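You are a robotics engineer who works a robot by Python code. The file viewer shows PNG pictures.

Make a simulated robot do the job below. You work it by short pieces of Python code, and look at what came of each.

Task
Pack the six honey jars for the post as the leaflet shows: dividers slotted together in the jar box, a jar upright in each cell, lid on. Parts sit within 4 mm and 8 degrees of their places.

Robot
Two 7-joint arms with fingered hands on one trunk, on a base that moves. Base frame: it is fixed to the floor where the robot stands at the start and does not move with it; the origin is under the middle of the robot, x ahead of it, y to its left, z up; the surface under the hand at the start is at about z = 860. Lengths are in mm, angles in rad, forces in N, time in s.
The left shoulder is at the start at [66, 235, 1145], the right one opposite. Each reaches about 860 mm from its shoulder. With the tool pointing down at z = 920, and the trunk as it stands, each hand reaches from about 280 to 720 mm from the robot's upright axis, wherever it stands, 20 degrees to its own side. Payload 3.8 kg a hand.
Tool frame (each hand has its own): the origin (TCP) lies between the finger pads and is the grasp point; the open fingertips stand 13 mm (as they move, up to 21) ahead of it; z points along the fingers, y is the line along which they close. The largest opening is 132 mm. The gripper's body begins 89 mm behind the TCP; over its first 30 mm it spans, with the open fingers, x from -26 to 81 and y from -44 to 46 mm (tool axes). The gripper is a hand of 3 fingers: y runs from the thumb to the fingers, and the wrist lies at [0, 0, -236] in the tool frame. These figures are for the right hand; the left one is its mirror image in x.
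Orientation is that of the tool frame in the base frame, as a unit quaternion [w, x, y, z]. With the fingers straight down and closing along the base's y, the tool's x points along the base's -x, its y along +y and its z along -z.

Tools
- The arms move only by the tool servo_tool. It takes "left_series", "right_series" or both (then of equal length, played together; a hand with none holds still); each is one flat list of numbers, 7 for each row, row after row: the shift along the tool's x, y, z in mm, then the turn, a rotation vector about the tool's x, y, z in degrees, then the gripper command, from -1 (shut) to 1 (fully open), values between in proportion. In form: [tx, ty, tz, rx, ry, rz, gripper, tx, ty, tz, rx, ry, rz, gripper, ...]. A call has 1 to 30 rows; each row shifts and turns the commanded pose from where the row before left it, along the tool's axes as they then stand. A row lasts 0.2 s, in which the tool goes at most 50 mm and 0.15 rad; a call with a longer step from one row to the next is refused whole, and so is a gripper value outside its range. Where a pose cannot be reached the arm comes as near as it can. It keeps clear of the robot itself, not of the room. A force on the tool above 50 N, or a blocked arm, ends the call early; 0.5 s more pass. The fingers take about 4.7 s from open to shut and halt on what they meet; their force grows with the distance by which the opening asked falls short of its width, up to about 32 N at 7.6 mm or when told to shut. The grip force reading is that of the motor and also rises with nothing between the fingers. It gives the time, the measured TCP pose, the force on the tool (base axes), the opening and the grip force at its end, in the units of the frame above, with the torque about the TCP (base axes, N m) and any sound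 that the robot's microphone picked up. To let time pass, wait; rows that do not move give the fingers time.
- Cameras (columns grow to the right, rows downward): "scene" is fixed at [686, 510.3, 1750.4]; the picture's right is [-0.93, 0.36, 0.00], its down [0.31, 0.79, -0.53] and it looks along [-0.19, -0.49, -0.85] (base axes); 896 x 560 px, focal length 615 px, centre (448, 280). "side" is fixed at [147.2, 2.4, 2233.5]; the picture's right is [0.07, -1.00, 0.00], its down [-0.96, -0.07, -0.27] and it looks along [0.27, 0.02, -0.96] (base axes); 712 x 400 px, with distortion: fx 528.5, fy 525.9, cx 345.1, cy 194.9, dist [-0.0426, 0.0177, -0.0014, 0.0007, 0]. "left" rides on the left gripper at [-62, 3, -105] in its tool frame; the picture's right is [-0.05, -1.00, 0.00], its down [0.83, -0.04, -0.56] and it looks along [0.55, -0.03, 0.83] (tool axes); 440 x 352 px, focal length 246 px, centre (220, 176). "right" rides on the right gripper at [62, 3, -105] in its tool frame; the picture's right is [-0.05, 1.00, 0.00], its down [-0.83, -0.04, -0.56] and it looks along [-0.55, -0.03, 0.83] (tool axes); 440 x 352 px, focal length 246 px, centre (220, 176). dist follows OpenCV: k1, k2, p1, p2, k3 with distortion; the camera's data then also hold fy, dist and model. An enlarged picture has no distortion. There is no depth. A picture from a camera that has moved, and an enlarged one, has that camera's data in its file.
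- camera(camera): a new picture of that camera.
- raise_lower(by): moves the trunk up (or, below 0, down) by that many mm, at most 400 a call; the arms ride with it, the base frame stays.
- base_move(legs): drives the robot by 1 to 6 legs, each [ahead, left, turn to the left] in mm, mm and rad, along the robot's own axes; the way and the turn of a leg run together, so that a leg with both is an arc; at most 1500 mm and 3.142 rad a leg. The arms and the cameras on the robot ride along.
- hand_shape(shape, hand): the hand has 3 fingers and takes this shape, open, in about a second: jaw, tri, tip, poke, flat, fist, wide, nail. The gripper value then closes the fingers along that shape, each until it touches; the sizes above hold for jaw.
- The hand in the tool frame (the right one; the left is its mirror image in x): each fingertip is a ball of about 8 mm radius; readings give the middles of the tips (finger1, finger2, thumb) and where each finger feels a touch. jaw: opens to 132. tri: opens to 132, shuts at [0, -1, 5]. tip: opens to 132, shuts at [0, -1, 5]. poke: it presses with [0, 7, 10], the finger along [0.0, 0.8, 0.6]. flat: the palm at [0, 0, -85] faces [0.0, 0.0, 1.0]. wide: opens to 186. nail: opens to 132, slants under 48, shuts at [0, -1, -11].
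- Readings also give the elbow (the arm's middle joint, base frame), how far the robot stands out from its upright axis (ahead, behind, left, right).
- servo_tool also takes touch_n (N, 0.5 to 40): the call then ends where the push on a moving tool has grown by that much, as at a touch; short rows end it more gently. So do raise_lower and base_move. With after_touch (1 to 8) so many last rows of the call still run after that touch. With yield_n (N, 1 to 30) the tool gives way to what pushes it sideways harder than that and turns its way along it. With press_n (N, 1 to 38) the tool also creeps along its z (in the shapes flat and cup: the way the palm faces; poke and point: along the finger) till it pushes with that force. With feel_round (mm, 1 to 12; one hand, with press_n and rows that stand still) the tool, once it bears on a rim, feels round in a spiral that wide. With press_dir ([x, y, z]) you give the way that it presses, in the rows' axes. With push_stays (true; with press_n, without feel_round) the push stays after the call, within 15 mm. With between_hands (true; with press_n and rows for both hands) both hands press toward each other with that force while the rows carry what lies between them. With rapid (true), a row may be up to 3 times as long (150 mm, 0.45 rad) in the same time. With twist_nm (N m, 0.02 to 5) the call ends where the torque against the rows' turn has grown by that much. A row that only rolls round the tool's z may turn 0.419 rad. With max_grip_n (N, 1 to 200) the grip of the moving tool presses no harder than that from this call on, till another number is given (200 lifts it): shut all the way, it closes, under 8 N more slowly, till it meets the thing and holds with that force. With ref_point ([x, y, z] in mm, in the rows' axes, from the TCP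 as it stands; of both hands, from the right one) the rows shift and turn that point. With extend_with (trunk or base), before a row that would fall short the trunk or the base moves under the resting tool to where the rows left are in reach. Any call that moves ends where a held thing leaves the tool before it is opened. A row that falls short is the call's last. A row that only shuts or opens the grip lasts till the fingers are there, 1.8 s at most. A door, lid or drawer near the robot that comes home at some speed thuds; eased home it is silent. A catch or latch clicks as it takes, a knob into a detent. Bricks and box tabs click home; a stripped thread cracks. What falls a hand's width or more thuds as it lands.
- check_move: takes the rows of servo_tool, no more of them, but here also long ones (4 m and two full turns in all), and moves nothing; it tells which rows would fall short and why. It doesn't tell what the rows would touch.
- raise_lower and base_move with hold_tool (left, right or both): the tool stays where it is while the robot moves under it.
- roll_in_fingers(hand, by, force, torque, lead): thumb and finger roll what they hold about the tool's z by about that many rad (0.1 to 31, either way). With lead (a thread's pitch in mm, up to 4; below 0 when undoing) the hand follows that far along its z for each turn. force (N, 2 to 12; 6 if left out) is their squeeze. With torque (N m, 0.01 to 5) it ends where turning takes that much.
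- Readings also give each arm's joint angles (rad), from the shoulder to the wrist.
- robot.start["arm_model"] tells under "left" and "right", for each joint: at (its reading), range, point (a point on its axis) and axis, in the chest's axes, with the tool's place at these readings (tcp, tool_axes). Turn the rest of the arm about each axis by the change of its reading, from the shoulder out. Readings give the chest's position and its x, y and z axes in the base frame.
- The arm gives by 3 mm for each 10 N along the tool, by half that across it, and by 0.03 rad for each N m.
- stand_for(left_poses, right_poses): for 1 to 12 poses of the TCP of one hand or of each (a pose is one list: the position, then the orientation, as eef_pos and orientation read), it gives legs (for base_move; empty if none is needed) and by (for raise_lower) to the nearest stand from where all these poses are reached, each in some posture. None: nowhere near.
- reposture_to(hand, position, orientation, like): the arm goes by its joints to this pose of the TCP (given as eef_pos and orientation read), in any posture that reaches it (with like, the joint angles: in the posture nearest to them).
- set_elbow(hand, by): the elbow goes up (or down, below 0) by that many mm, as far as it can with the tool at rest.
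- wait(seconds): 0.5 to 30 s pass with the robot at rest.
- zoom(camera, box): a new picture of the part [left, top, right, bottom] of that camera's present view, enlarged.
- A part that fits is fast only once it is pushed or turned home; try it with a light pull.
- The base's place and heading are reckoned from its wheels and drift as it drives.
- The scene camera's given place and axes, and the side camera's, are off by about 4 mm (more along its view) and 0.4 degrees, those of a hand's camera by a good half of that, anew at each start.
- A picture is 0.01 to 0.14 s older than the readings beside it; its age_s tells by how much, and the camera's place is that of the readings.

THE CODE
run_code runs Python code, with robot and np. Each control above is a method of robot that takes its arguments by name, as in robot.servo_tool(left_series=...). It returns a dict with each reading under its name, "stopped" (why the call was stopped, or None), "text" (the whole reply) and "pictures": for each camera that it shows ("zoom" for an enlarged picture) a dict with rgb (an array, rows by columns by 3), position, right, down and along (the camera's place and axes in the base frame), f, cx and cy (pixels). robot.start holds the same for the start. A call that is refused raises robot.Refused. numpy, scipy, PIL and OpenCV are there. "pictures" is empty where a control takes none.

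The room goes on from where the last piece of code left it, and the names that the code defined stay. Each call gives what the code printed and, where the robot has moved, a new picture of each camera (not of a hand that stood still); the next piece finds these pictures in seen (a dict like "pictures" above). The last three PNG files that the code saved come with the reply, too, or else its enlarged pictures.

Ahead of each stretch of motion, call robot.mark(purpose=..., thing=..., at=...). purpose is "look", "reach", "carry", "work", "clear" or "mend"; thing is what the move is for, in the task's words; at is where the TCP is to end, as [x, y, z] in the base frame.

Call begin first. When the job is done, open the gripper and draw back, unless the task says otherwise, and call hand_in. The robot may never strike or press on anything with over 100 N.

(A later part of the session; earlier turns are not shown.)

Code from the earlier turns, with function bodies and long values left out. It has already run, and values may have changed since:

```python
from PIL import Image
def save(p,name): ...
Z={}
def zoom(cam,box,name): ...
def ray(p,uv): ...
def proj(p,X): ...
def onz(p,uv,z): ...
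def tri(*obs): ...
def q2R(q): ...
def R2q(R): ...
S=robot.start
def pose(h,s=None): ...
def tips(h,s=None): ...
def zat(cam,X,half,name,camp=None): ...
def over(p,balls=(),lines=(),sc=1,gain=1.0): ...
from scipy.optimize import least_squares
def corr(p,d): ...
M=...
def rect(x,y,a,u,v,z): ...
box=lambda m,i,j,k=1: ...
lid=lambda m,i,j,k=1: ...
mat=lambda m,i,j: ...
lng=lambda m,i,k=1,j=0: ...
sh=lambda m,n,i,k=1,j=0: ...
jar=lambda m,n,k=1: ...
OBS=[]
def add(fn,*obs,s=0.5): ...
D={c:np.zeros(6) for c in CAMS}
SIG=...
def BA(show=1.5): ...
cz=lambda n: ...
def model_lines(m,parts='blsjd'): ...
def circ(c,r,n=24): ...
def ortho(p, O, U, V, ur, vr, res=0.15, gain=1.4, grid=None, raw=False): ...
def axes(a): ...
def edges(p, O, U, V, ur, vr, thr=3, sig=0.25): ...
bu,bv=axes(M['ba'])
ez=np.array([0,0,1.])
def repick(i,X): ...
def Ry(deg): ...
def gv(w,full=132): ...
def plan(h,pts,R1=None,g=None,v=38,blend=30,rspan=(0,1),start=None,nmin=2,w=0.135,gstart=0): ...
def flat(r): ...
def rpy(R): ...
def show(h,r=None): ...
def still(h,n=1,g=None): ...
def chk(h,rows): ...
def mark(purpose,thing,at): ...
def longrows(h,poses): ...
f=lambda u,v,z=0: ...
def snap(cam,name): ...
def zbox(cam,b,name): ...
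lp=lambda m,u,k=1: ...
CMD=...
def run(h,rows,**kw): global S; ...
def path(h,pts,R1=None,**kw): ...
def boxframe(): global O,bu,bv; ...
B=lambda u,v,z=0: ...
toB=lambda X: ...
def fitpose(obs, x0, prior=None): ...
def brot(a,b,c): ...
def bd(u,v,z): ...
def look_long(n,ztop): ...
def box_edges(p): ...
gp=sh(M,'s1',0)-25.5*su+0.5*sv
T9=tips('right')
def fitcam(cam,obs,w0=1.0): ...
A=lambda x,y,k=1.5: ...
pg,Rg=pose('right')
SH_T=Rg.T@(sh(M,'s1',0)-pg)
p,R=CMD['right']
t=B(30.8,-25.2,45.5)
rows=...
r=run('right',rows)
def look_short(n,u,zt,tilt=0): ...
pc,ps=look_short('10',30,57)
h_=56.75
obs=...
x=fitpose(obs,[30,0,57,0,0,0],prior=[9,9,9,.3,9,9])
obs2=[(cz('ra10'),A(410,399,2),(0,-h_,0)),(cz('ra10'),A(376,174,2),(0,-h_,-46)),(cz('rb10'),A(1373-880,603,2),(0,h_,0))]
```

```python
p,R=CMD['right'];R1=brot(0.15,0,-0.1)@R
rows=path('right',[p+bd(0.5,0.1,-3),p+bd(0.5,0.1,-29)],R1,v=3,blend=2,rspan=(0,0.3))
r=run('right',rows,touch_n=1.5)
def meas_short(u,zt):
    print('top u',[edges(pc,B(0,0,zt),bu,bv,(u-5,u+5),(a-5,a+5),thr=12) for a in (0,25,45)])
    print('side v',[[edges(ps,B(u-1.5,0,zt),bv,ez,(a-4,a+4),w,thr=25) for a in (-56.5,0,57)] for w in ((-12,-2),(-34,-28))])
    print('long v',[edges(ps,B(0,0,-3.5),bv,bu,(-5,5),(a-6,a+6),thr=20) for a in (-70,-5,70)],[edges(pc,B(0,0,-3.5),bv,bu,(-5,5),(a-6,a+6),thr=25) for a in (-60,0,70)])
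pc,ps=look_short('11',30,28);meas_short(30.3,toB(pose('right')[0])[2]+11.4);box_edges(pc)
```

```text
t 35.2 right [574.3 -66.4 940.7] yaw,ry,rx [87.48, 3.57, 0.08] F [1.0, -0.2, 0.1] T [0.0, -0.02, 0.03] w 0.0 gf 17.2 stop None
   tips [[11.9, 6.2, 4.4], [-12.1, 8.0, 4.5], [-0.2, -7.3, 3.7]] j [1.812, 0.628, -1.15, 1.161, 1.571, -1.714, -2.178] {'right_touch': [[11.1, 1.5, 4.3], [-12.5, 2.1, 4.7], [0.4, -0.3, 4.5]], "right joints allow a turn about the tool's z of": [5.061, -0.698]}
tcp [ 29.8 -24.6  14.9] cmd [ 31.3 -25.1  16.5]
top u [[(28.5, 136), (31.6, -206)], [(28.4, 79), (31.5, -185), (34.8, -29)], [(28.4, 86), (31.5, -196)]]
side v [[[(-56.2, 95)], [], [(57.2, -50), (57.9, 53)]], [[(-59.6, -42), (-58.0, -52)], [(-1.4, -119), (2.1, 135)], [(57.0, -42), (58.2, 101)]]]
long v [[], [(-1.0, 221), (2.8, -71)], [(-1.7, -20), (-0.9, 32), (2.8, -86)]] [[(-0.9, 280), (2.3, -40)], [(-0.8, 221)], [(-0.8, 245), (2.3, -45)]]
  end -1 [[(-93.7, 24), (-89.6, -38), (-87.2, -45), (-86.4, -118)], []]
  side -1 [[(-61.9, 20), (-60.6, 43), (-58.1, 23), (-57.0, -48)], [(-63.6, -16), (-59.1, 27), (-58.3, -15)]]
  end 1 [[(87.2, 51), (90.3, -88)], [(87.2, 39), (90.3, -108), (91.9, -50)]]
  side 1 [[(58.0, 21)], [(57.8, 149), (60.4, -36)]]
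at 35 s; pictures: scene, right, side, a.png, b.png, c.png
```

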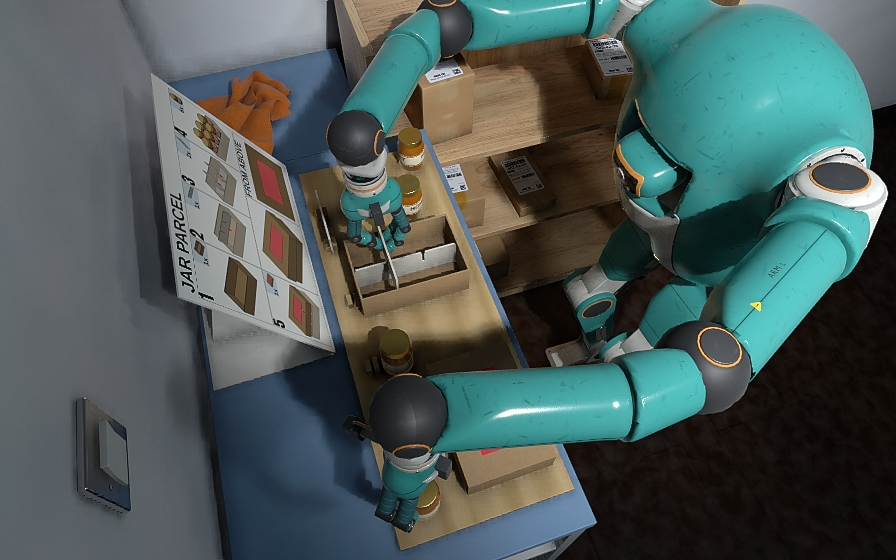

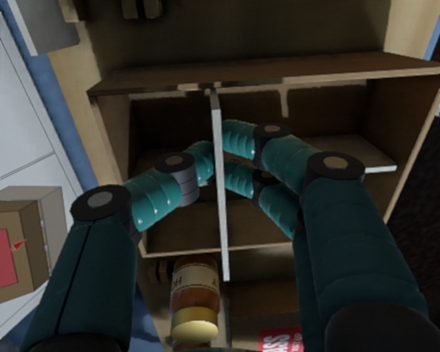

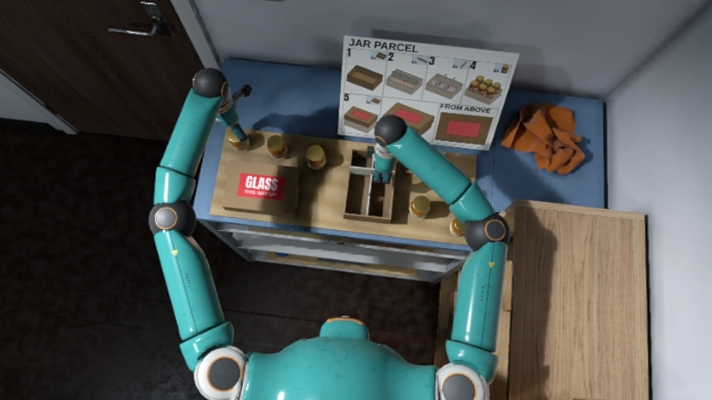

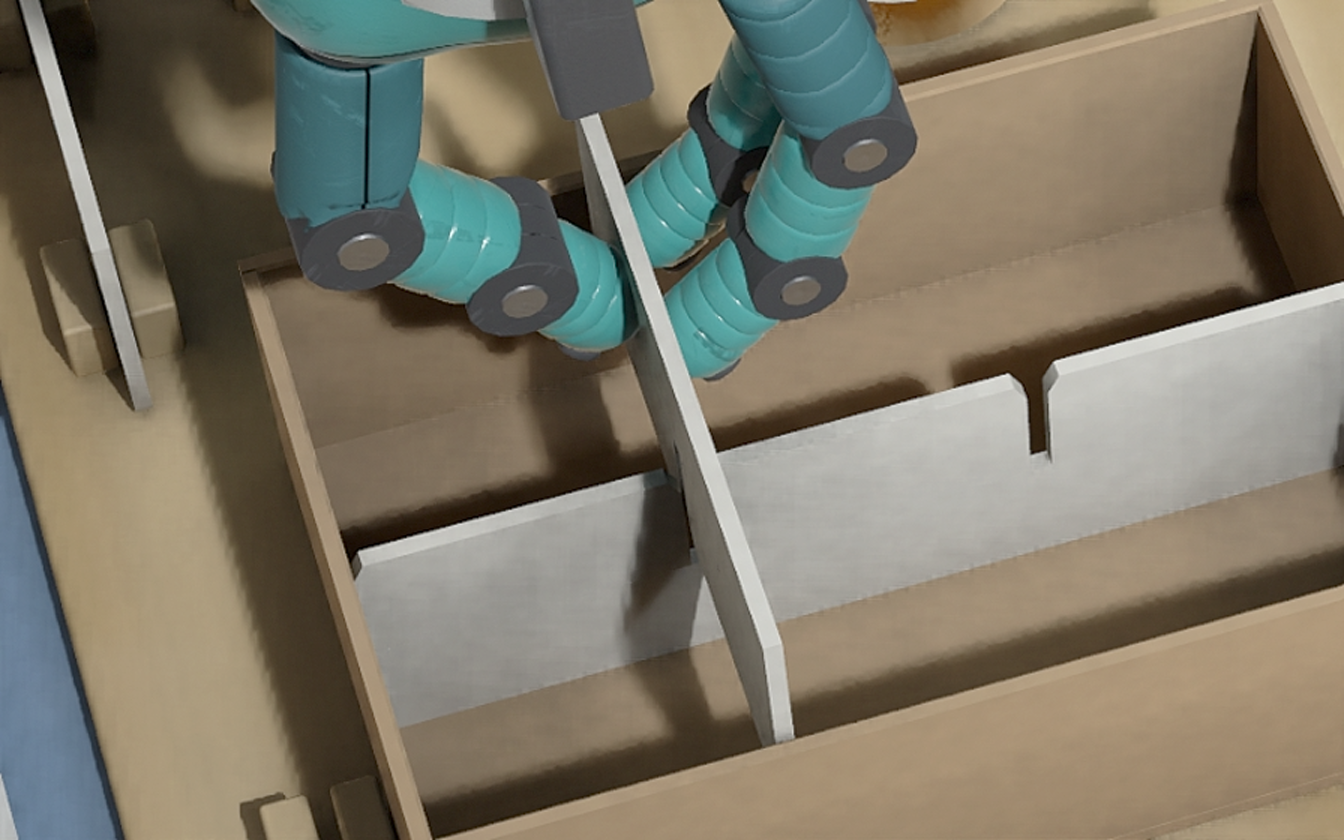

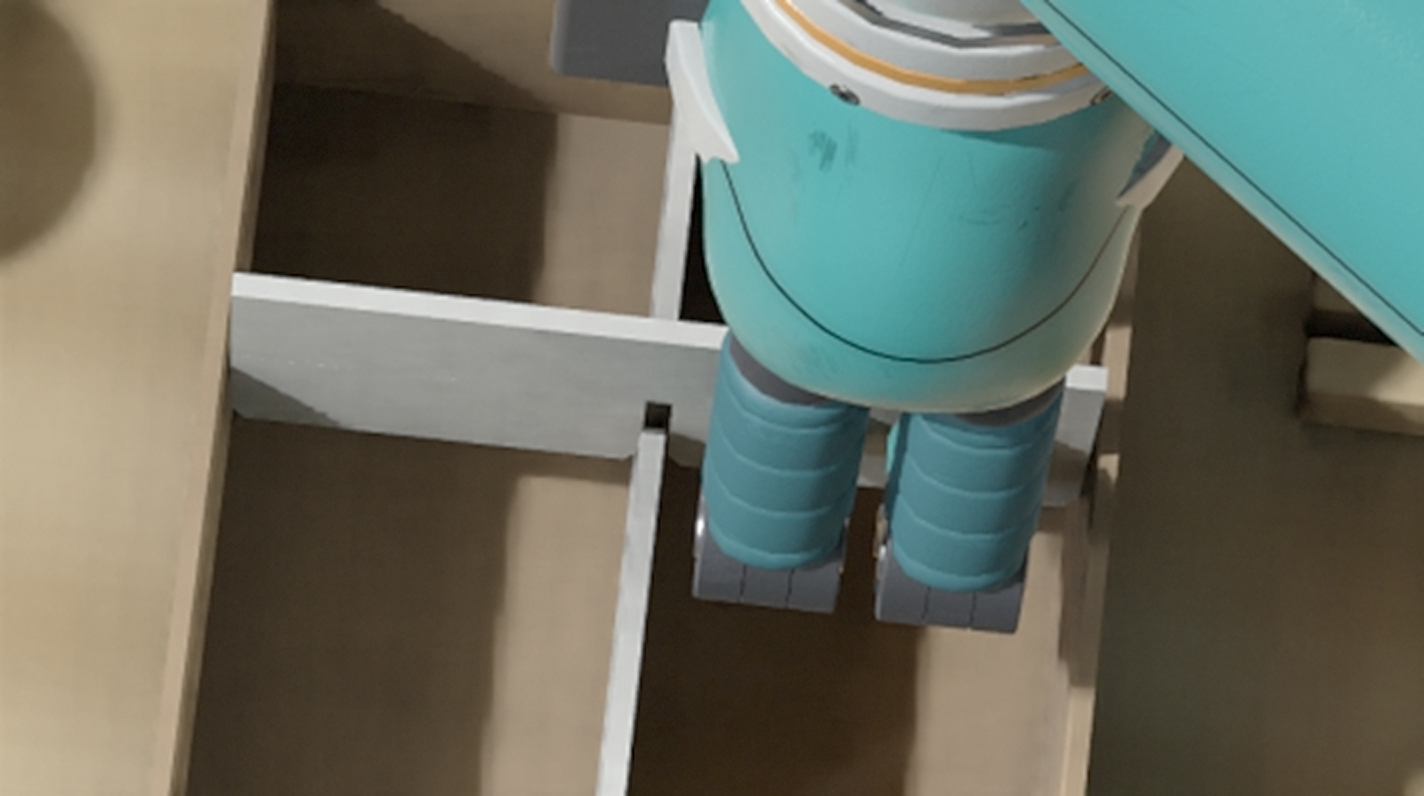

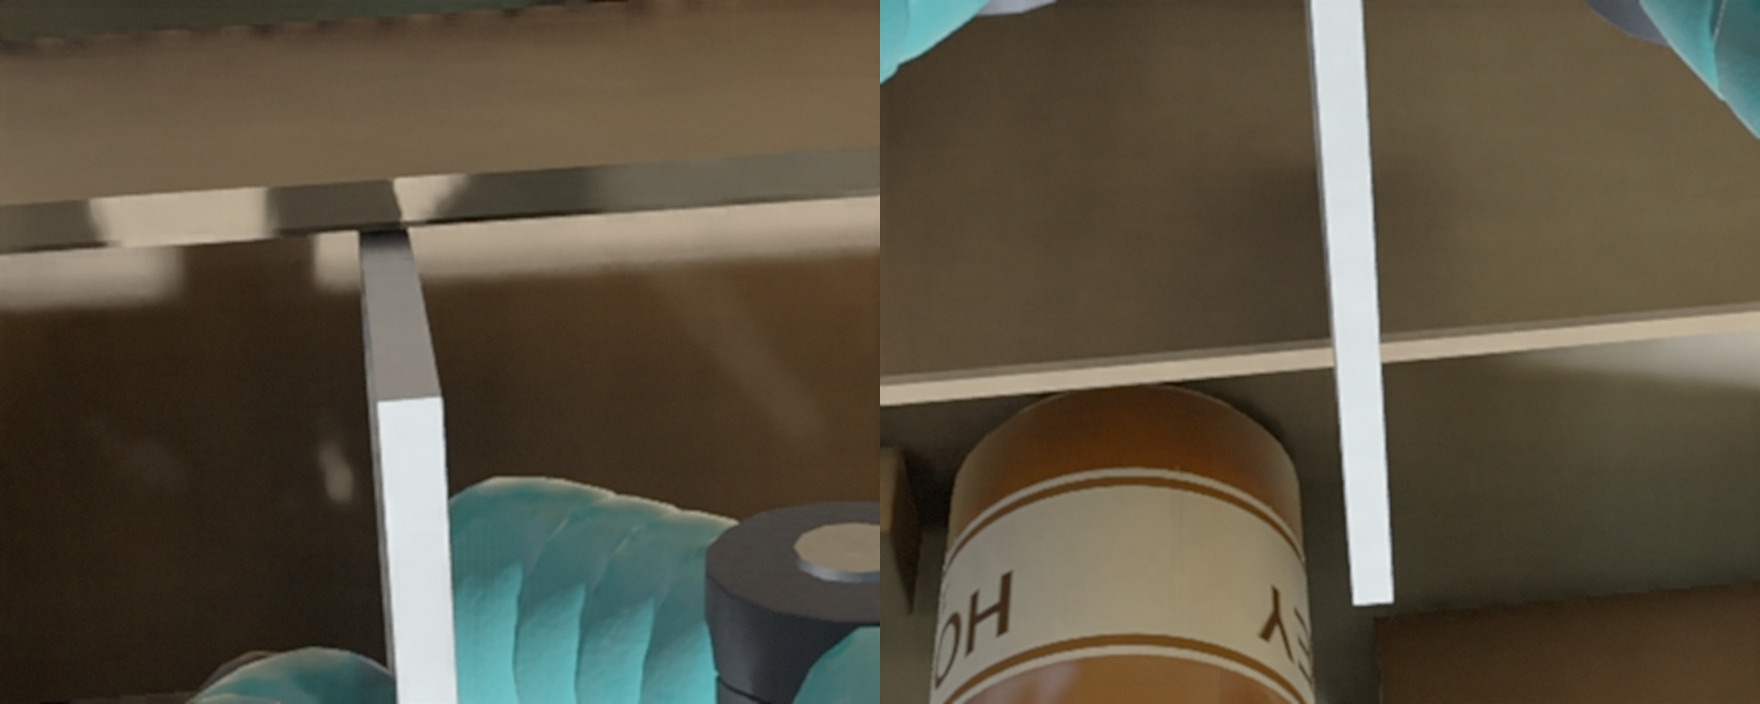

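```python
p,R=CMD['right']
mark('work','short divider',B(30.3,-25,-15))
rows=path('right',[p+bd(0.2,0.2,-3),p+bd(0.2,0.2,-34)],R,v=2,blend=2)
r=run('right',rows,touch_n=3)
pc,ps=look_short('12',30,-3);meas_short(30.3,-3.5)
```

```text
cmd reset; wanted [575.9 -66.7 908.3]
t 39.6 right [575.8 -68.  910.5] yaw,ry,rx [87.48, 3.57, 0.08] F [-0.1, -0.4, 0.0] T [0.05, -0.04, 0.01] w 0.0 gf 18.0 stop stopped in row 19 (right hand): the force on the tool changed by as much as was asked; the commanded pose now lies on the row's line, as far along as the tool got
   tips [[11.9, 6.2, 4.4], [-12.1, 8.0, 4.5], [0.2, -6.5, 2.9]] j [1.763, 0.613, -1.162, 1.161, 1.538, -1.669, -2.182] {'right_touch': [[12.1, 2.1, 4.3], [-10.9, 1.6, 5.0], [-0.1, -1.0, 3.2]], "right joints allow a turn about the tool's z of": [5.236, -0.698], 'stopped in row 19 (right hand)': "the force on the tool changed by as much as was asked; the commanded pose now lies on the row's line, as far along as the tool got"}
tcp [ 31.4 -26.2 -15.3] cmd [ 31.4 -26.2 -15.3]
top u [[(26.9, -53), (29.3, 197), (32.5, -231), (34.4, 49)], [(29.4, 110), (32.5, -201), (35.0, -18)], [(29.5, 174), (32.6, -221)]]
side v [[[(-60.1, 43), (-56.7, -92), (-55.4, 72)], [(-0.6, 136), (2.7, -41)], [(59.0, 82)]], [[(-58.5, 68), (-57.0, -82)], [(-1.0, 239), (2.3, -119), (3.4, 38)], [(59.5, 103)]]]
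long v [[], [(-0.6, 226), (3.2, -82)], [(1.4, -21)]] [[(-0.6, 281), (2.5, -40)], [(-0.5, 241)], [(-0.3, 244), (2.8, -38)]]
at 40 s; pictures: scene, right, side, a.png, b.png, c.png
```

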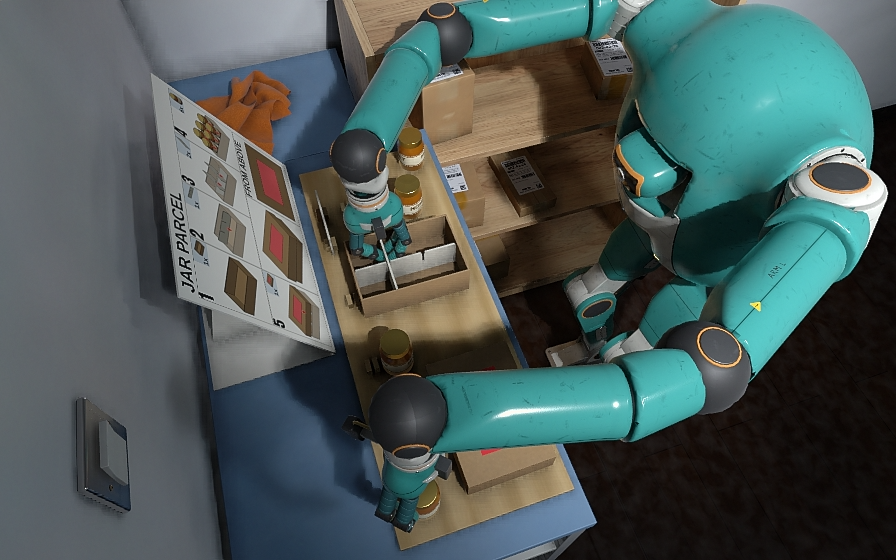

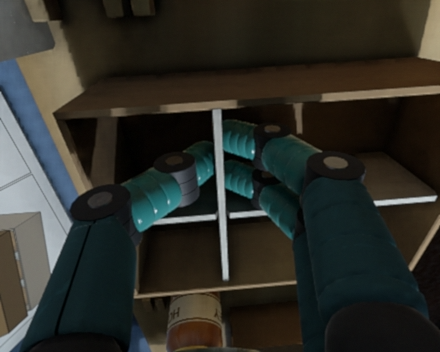

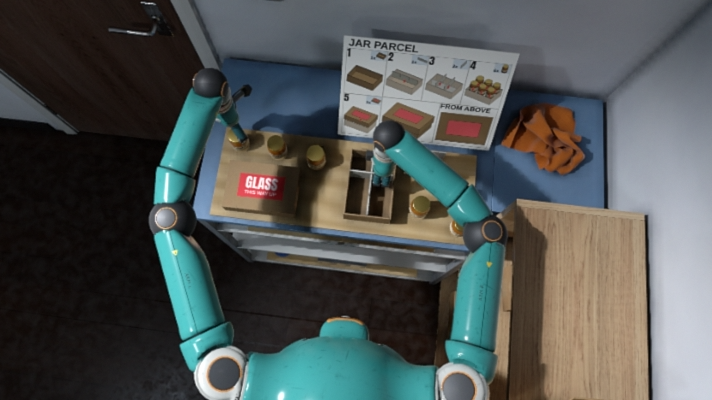

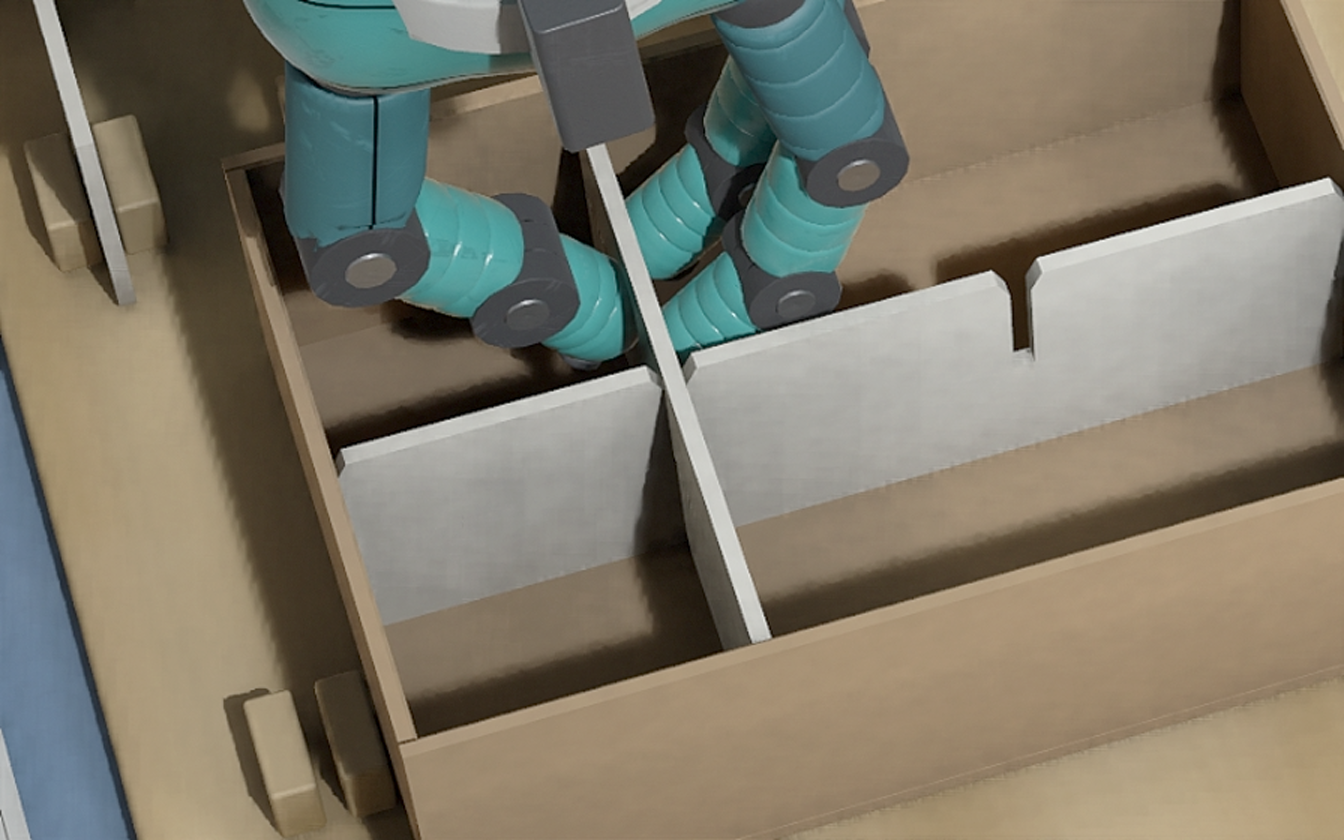

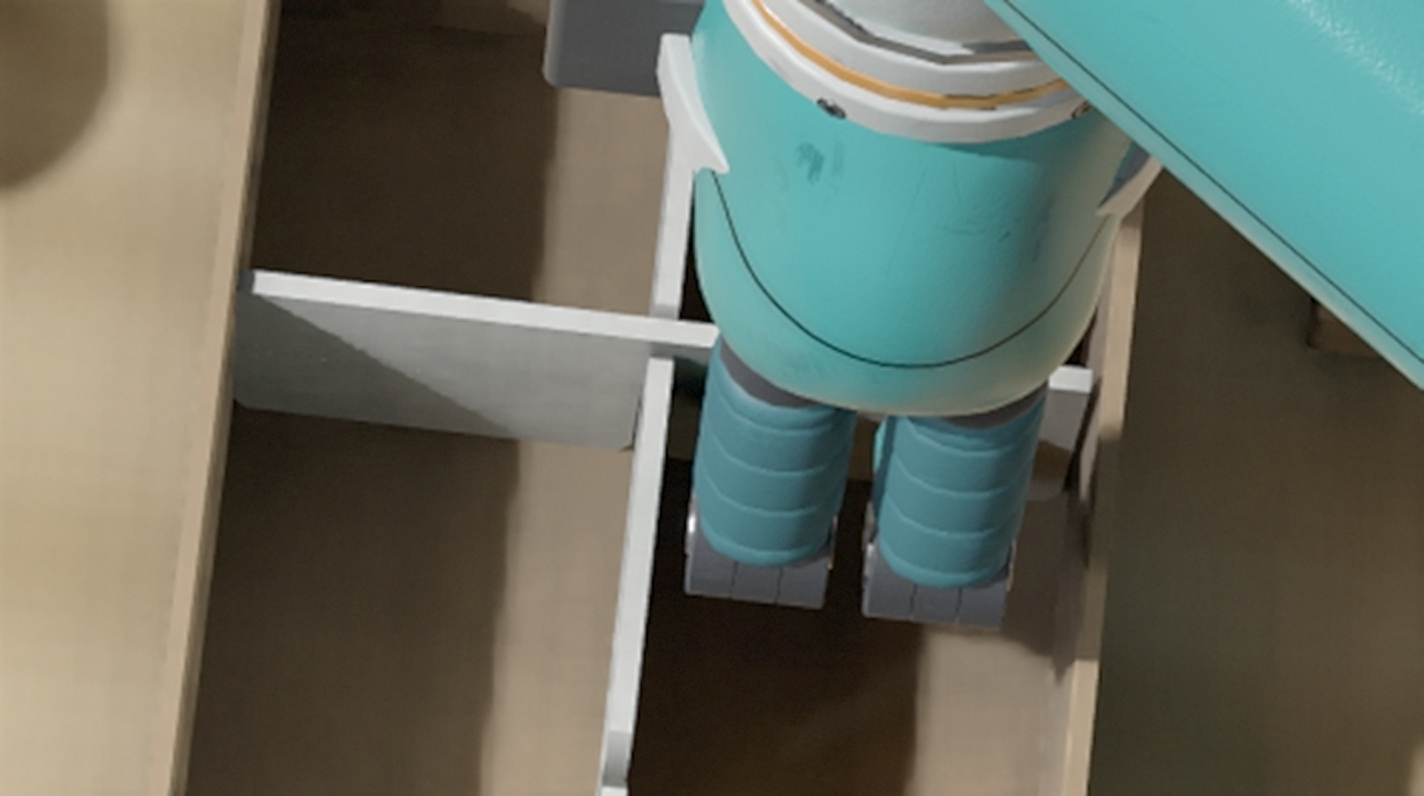

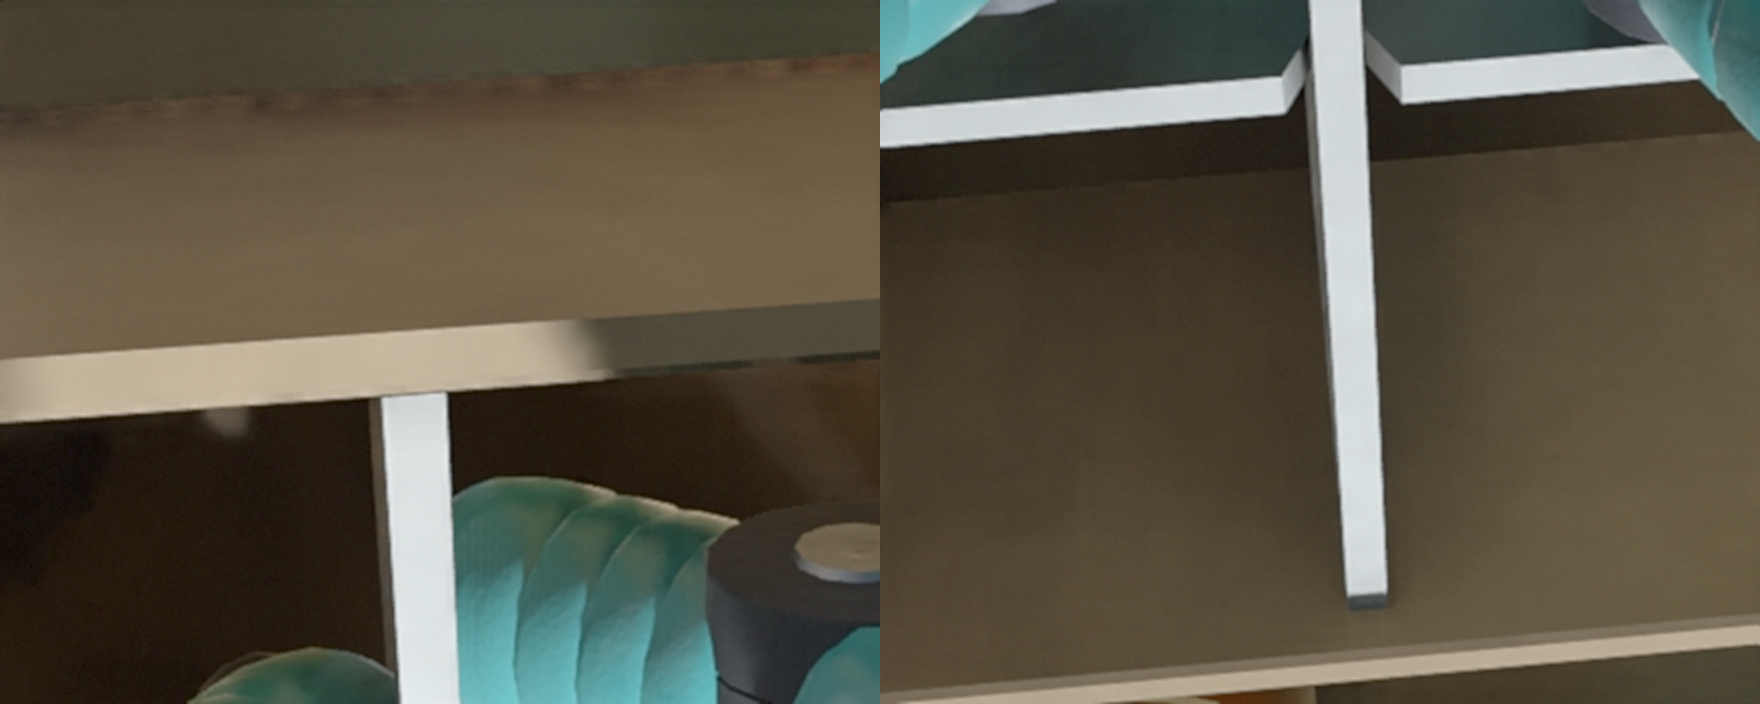

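```python
print([edges(ps,B(0,0,-3.5),bu,bv,(26,36),(a-2,a+2),thr=12) for a in (-54,15,30,45)])
q=cz('rb12')
print([edges(q,B(0,0,-3.5),bu,bv,(24,36),(a-2,a+2),thr=40) for a in (-5,8,30,45)])
print([edges(q,B(0,0,-3.5),bv,bu,(-6,8),(a-2,a+2),thr=40) for a in (20,40)])
zat('scene',B(30,0,-5),12,'t1');zat('side',B(30,10,-25),10,'t2')
Image.fromarray(over(cz('t1'),gain=1.2)).save('a.png');Image.fromarray(over(cz('t2'),gain=1.2)).save('b.png')
print(S['text'][-500:])
```

```text
[[(29.0, 117), (32.2, -149)], [(29.3, 109), (32.4, -151)], [(29.3, 113), (32.5, -232)], [(29.4, 124), (32.6, -232)]]
[[(28.9, 238), (32.1, -264)], [(28.9, 268), (32.1, -212)], [(29.0, 264), (32.2, -241)], [(29.0, 257), (32.2, -259)]]
[[(-1.6, 245), (1.7, -267)], [(-1.5, 250), (1.8, -267)]]
ght_elbow: [384.9, -285.9, 1129.0]
right joints allow a turn about the tool's z of: [5.236, -0.698]
trunk travel left (down, up): [-431.0, 50.0]
robot x, y, heading: [0.4, -1.9, -0.003]
stands out: [721.0, 280.0, 426.0, 355.0]
chest position: [18.8, 0.4, 1135.6]
chest axes: [[0.946, 0.0, -0.3243], [0.0, 1.0, 0.0], [0.3243, 0.0, 0.946]]
stopped in row 19 (right hand): the force on the tool changed by as much as was asked; the commanded pose now lies on the row's line, as far along as the tool got
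at 40 s; pictures: a.png, b.png
```

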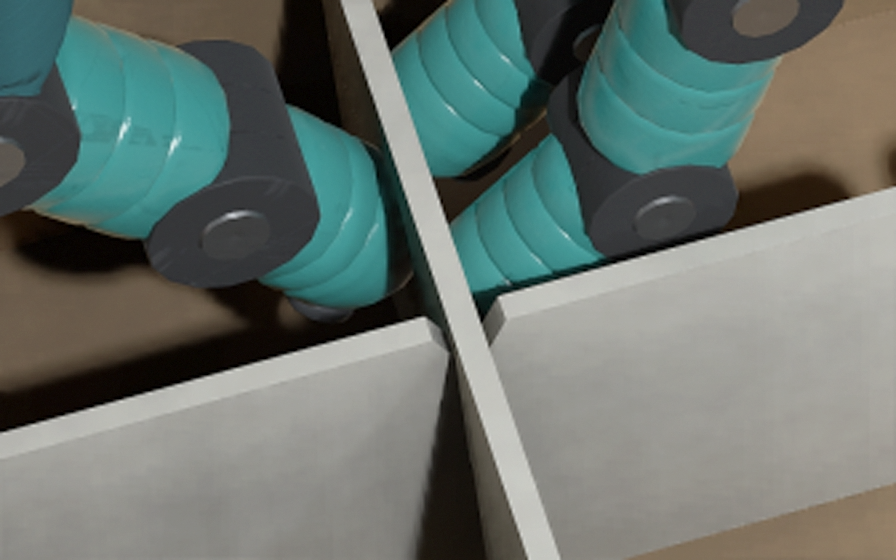

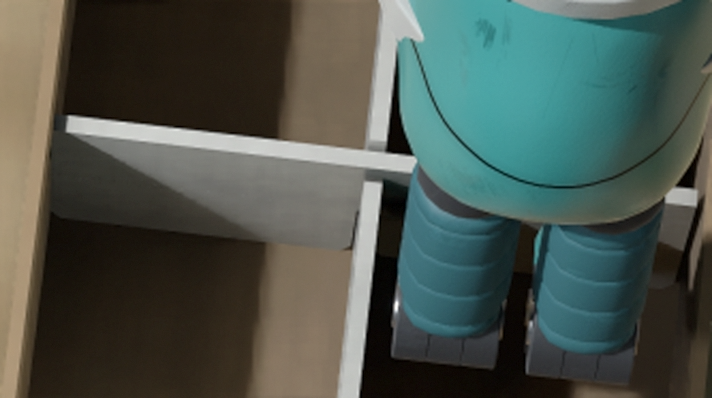

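```python
CMD['right']=(np.array([575.9,-66.7,910.8]),R)
mark('clear','short divider',[576,-67,965])
r=run('right',still('right',1,gv(14)))
su,sv=axes(M['s2a']);gp=sh(M,'s2',0)-25.5*su;gp[2]=907.5;gp[0]+=0.3;print(gp)
mark('reach','second short divider',gp)
p,R=CMD['right']
rows=path('right',[[p[0],p[1],978],[gp[0],gp[1],978],gp],Ry(87.3),g=gv(20),v=26,blend=[(30,45),(45,32)],rspan=(0.2,0.75))
r=run('right',rows)
print(pose('right')[1].T@(sh(M,'s2',0)-pose('right')[0]))
```

```text
t 40.7 right [575.9 -68.1 910.2] yaw,ry,rx [87.48, 3.57, 0.08] F [0.8, 0.9, 0.5] T [0.04, 0.0, -0.02] w 14.1 gf 0.1 stop None
   tips [[12.4, 14.0, 5.1], [-12.4, 14.8, 5.1], [-0.1, -16.0, 3.8]] j [1.763, 0.613, -1.162, 1.161, 1.538, -1.669, -2.182] {'left_mean force': [-0.18, -0.08, 0.16], 'right_mean force': [0.21, -0.1, 0.75], "right joints allow a turn about the tool's z of": [5.236, -0.698]}
[ 649.4 -203.7  907.5]
t 43.5 right [ 649.7 -204.4  906.6] yaw,ry,rx [87.57, 0.08, -0.08] F [0.9, 0.5, 0.0] T [-0.03, 0.02, 0.0] w 20.4 gf 0.0 stop None
   tips [[12.5, 17.2, 5.1], [-12.4, 18.4, 4.4], [0.3, -19.1, 3.7]] j [1.73, 0.735, -1.147, 0.888, 1.482, -1.616, -2.583] {"right joints allow a turn about the tool's z of": [5.585, -0.349]}
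[-26.2   0.5 -11.3]
at 44 s; pictures: scene, right, side
```

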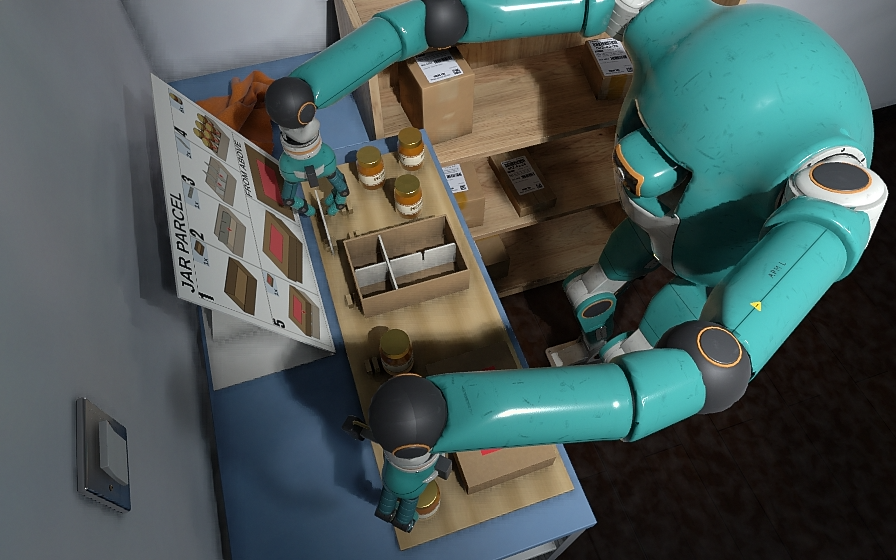

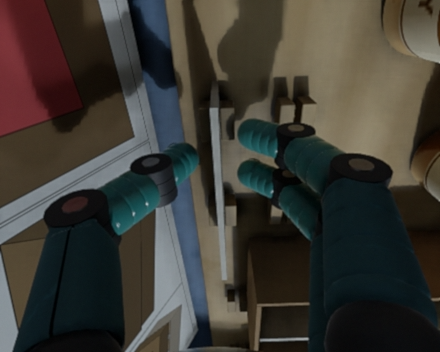

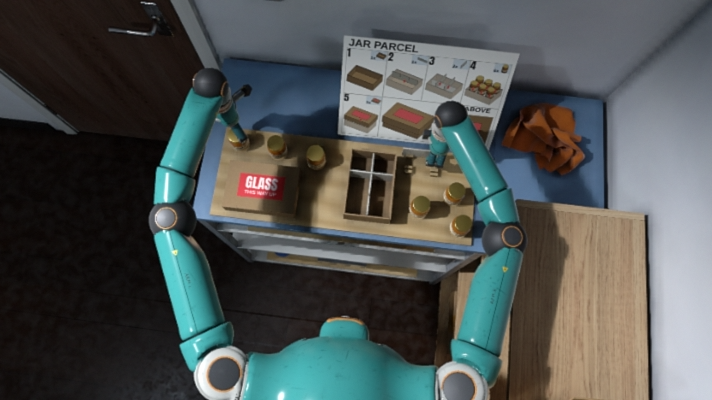

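```python
zat('scene',B(0,0,-20),45,'c13');zat('side',B(0,0,0),38,'s13');pc,ps=cz('c13'),cz('s13')
print('slots',[edges(pc,B(0,2.3),bu,ez,(a-6,a+6),(-20,-10),thr=30) for a in (-29,)])
meas_short(30.3,-3.5);box_edges(pc);box_edges(ps)
r=run('right',still('right',1,-1),max_grip_n=18)
assert len(r.get('right_touch',[]))==3
p,R=CMD['right'];t=B(-27.6,-25.7,45.5)
mark('carry','second short divider',B(-28.3,-25.7,-15))
rows=path('right',[[p[0],p[1],995],[t[0],t[1],995],t],brot(0,3.5,0)@Ry(87.3),v=26,blend=[(20,35),(35,18)],rspan=(0.3,0.85))
r=run('right',rows)
pc,ps=look_short('14',-28.3,57)
```

```text
slots [[(-30.0, -186), (-26.4, 238)]]
top u [[(27.0, -56), (29.3, 247), (32.5, -239), (34.5, 52)], [(29.4, 113), (32.6, -206), (35.0, -12)], [(29.5, 187), (32.6, -221)]]
side v [[[(-57.1, -89), (-55.6, 80)], [(-0.7, 110), (2.6, -59)], [(58.8, 84)]], [[(-58.8, -62), (-56.9, -72), (-55.7, 74)], [(-1.2, 201), (2.3, -126)], [(59.3, 92)]]]
long v [[(-0.8, 207), (0.2, -22), (2.8, -90)], [(-0.8, 205), (0.3, -21), (3.1, -97)], [(-0.6, 186), (0.4, -20), (3.0, -107)]] [[(-0.7, 290), (2.5, -39)], [(-0.5, 259), (2.6, -37)], [(-0.4, 253), (2.8, -52)]]
  end -1 [[(-89.4, -38), (-87.0, -41), (-86.1, -109)], [(-89.5, 8), (-87.0, -49), (-86.2, -102)]]
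  side -1 [[(-62.3, 20), (-60.3, 38), (-57.8, 24), (-56.8, -51)], [(-63.1, -25), (-60.2, 142), (-57.7, 19), (-56.6, -49)]]
  end 1 [[(87.4, 57), (90.5, -97)], [(87.2, 40), (90.3, -108), (92.0, -52)]]
  side 1 [[(58.2, 170), (60.8, -19)], [(58.4, 150), (61.0, -22)]]
  end -1 [[(-89.6, 86), (-86.7, -73)], [(-89.7, 90), (-88.7, -8), (-86.7, -122)]]
  side -1 [[(-60.2, 135), (-59.1, -12), (-57.7, 19), (-56.8, -48), (-53.9, -11)], [(-60.1, 115), (-59.1, -12), (-57.8, 14), (-56.8, -45), (-55.0, -21)]]
  end 1 [[(87.2, 63), (90.6, 9)], [(87.1, 62), (90.5, 10)]]
  side 1 [[(56.5, 32), (58.5, 98), (61.1, -23)], [(58.4, 88), (61.1, -8)]]
t 45.0 right [ 649.6 -204.8  906.4] yaw,ry,rx [87.57, 0.24, -0.08] F [-1.4, -0.9, -0.4] T [-0.02, -0.03, -0.02] w 0.1 gf 18.2 stop None
   tips [[11.5, 8.0, 4.5], [-12.3, 7.3, 4.2], [-0.1, -6.8, 2.6]] j [1.73, 0.737, -1.147, 0.888, 1.482, -1.616, -2.583] {'left_mean force': [-0.14, 0.01, -0.14], 'right_mean force': [-0.04, 0.03, -0.1], 'right_touch': [[11.9, 2.4, 4.7], [-10.9, 2.0, 5.7], [-0.1, -1.6, 4.2]], "right joints allow a turn about the tool's z of": [5.585, -0.349]}
t 47.9 right [516.4 -66.2 971. ] yaw,ry,rx [87.49, 3.65, -0.0] F [0.2, -0.6, 0.1] T [0.02, -0.01, 0.0] w 0.0 gf 18.1 stop None
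   tips [[11.5, 8.0, 4.5], [-12.3, 7.3, 4.2], [-0.1, -6.8, 2.6]] j [1.803, 0.737, -1.101, 1.475, 1.635, -1.765, -1.958] {'right_touch': [[12.2, 2.1, 5.4], [-10.6, 1.7, 5.3], [-0.3, -1.1, 4.3]], "right joints allow a turn about the tool's z of": [4.887, -1.047]}
tcp [-28.  -27.2  45.2] cmd [-27.6 -25.7  45.5]
at 48 s; pictures: scene, right, side, a.png, b.png, c.png
```

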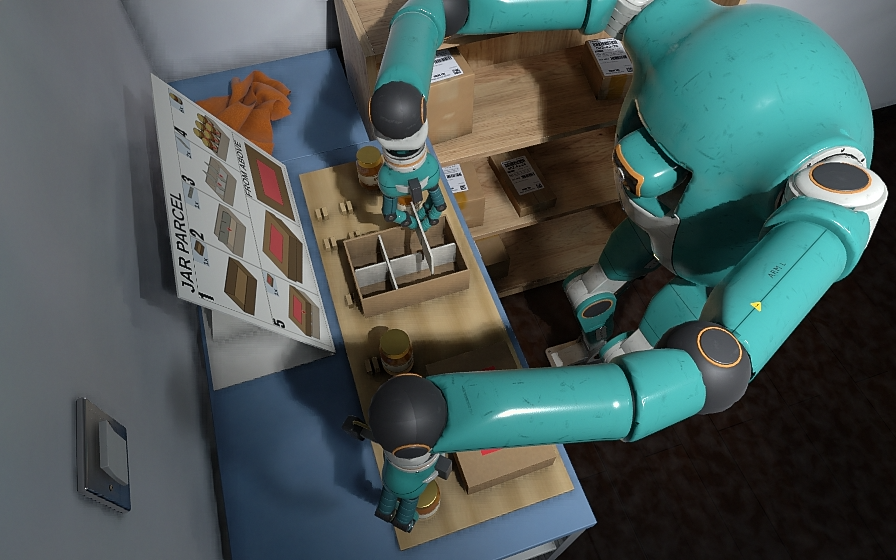

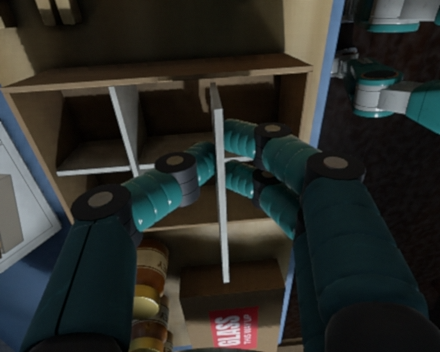

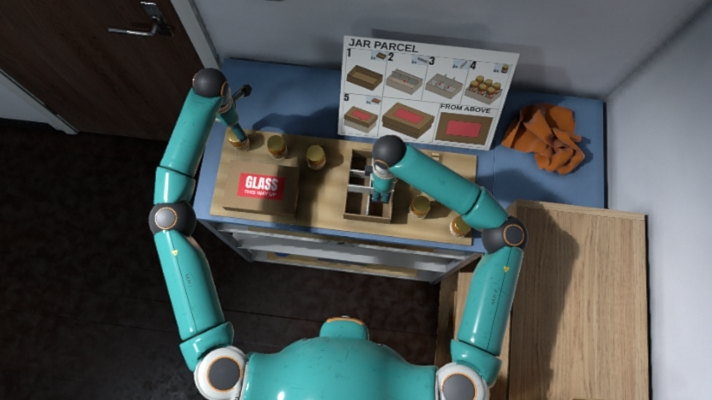

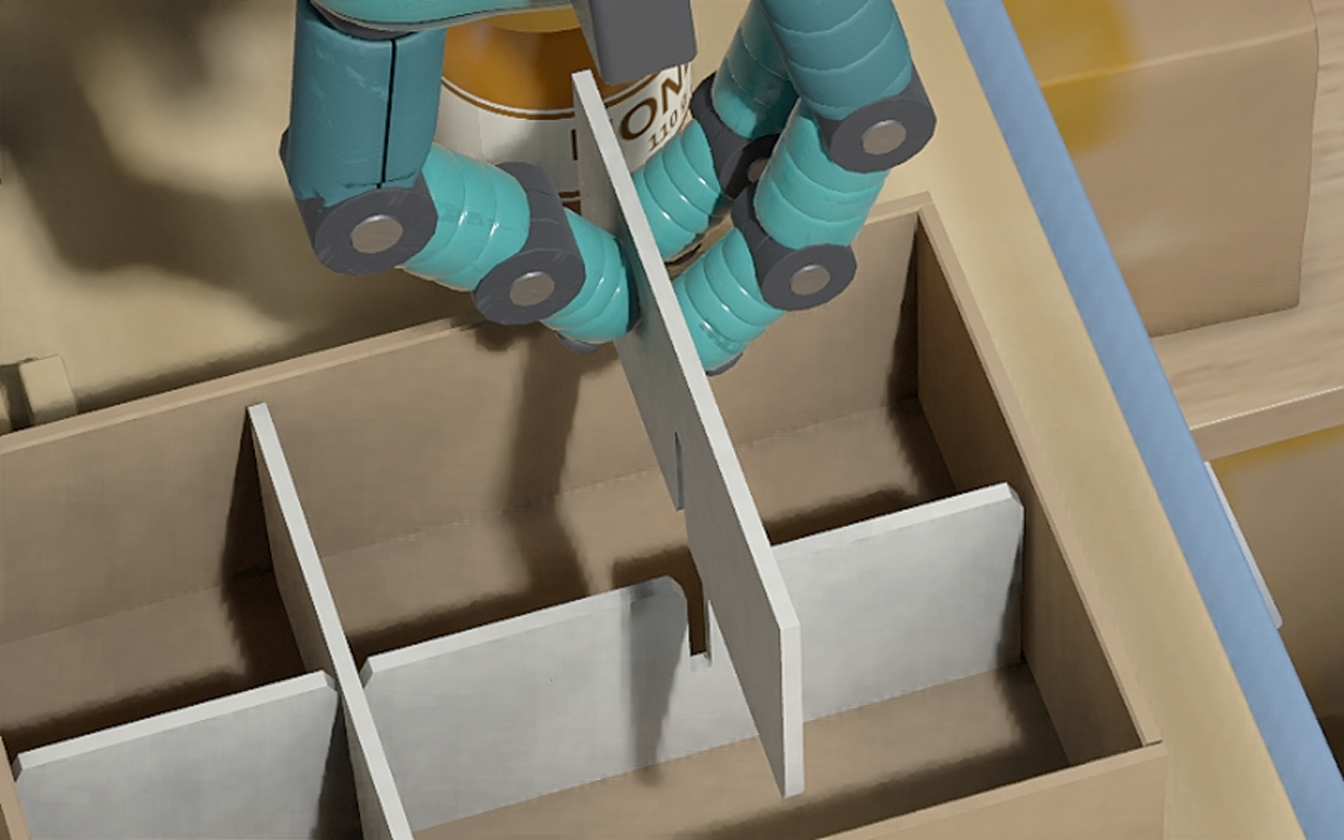

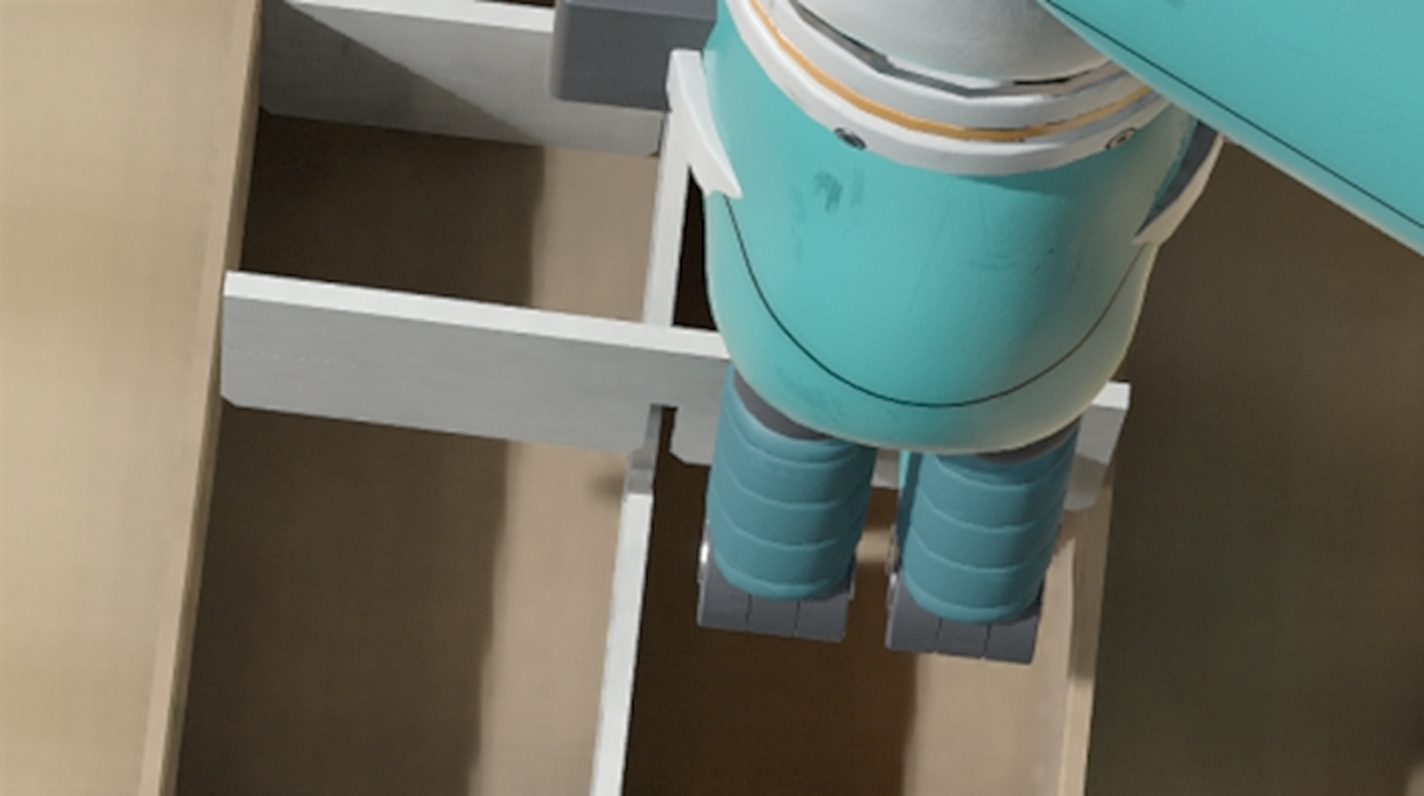

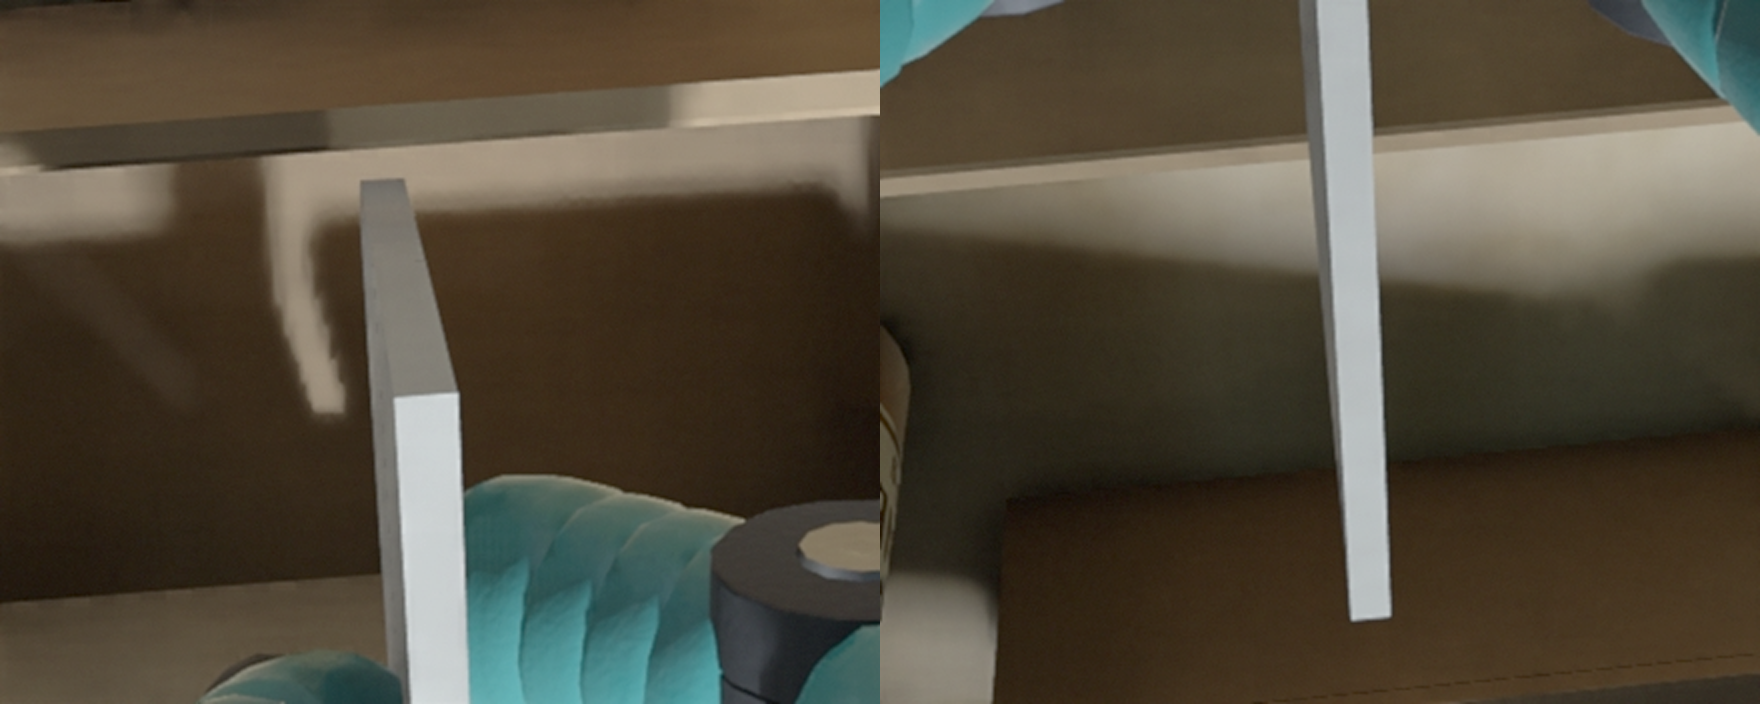

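```python
obs=[(pc,A(790,628),(0,h_,0)),(pc,A(794.5,795),(0,h_,-46)),(pc,A(581,72),(0,-h_,0))]
obs+=[(ps,A(226,283,2),(0,h_,0)),(ps,A(1129,396,2),(0,-h_,0)),(ps,A(221,395,2),(-1.5,h_,-46)),(ps,A(1098,503,2),(-1.5,-h_,-46)),(ps,A(664,405,2),(-1.5,0,-25))]
x=fitpose(obs,[-28,0,57,0,0,0],prior=[9,9,9,.5,9,9])
print('top u',[edges(pc,B(0,0,x[2]),bu,bv,(-34,-23),(a-5,a+5),thr=12) for a in (-45,0,25,45)])
print('side v',[[edges(ps,B(x[0]-1.5,0,x[2]),bv,ez,(a-4,a+4),w,thr=25) for a in (-56.5,0,57)] for w in ((-12,-2),(-42,-30))])
```

```text
pose [-29.03, -0.24, 58.36, -0.07, -0.3, -0.55] res [0.06, 0.19, 0.06, -0.19, 0.01, 0.02, -0.0, 0.04, 0.04, -0.03, 0.1, -0.12, -0.32, 0.02, 0.25, -0.03, -0.03, -0.01, 0.05, -0.04, -0.01, -0.02]
top u [[(-33.6, -20), (-32.1, 21), (-31.0, 164), (-27.9, -177), (-25.0, -20), (-23.5, 19)], [(-30.6, 133), (-27.5, -204)], [(-30.4, 161), (-27.2, -196)], [(-30.2, 67), (-27.1, -205)]]
side v [[[(-57.0, 103)], [], [(56.6, -70), (57.4, 83)]], [[], [(-1.8, -130), (-0.0, 84), (1.7, 47)], [(56.6, -110), (58.1, 96)]]]
at 48 s; pictures: none, as the robot has not moved
```

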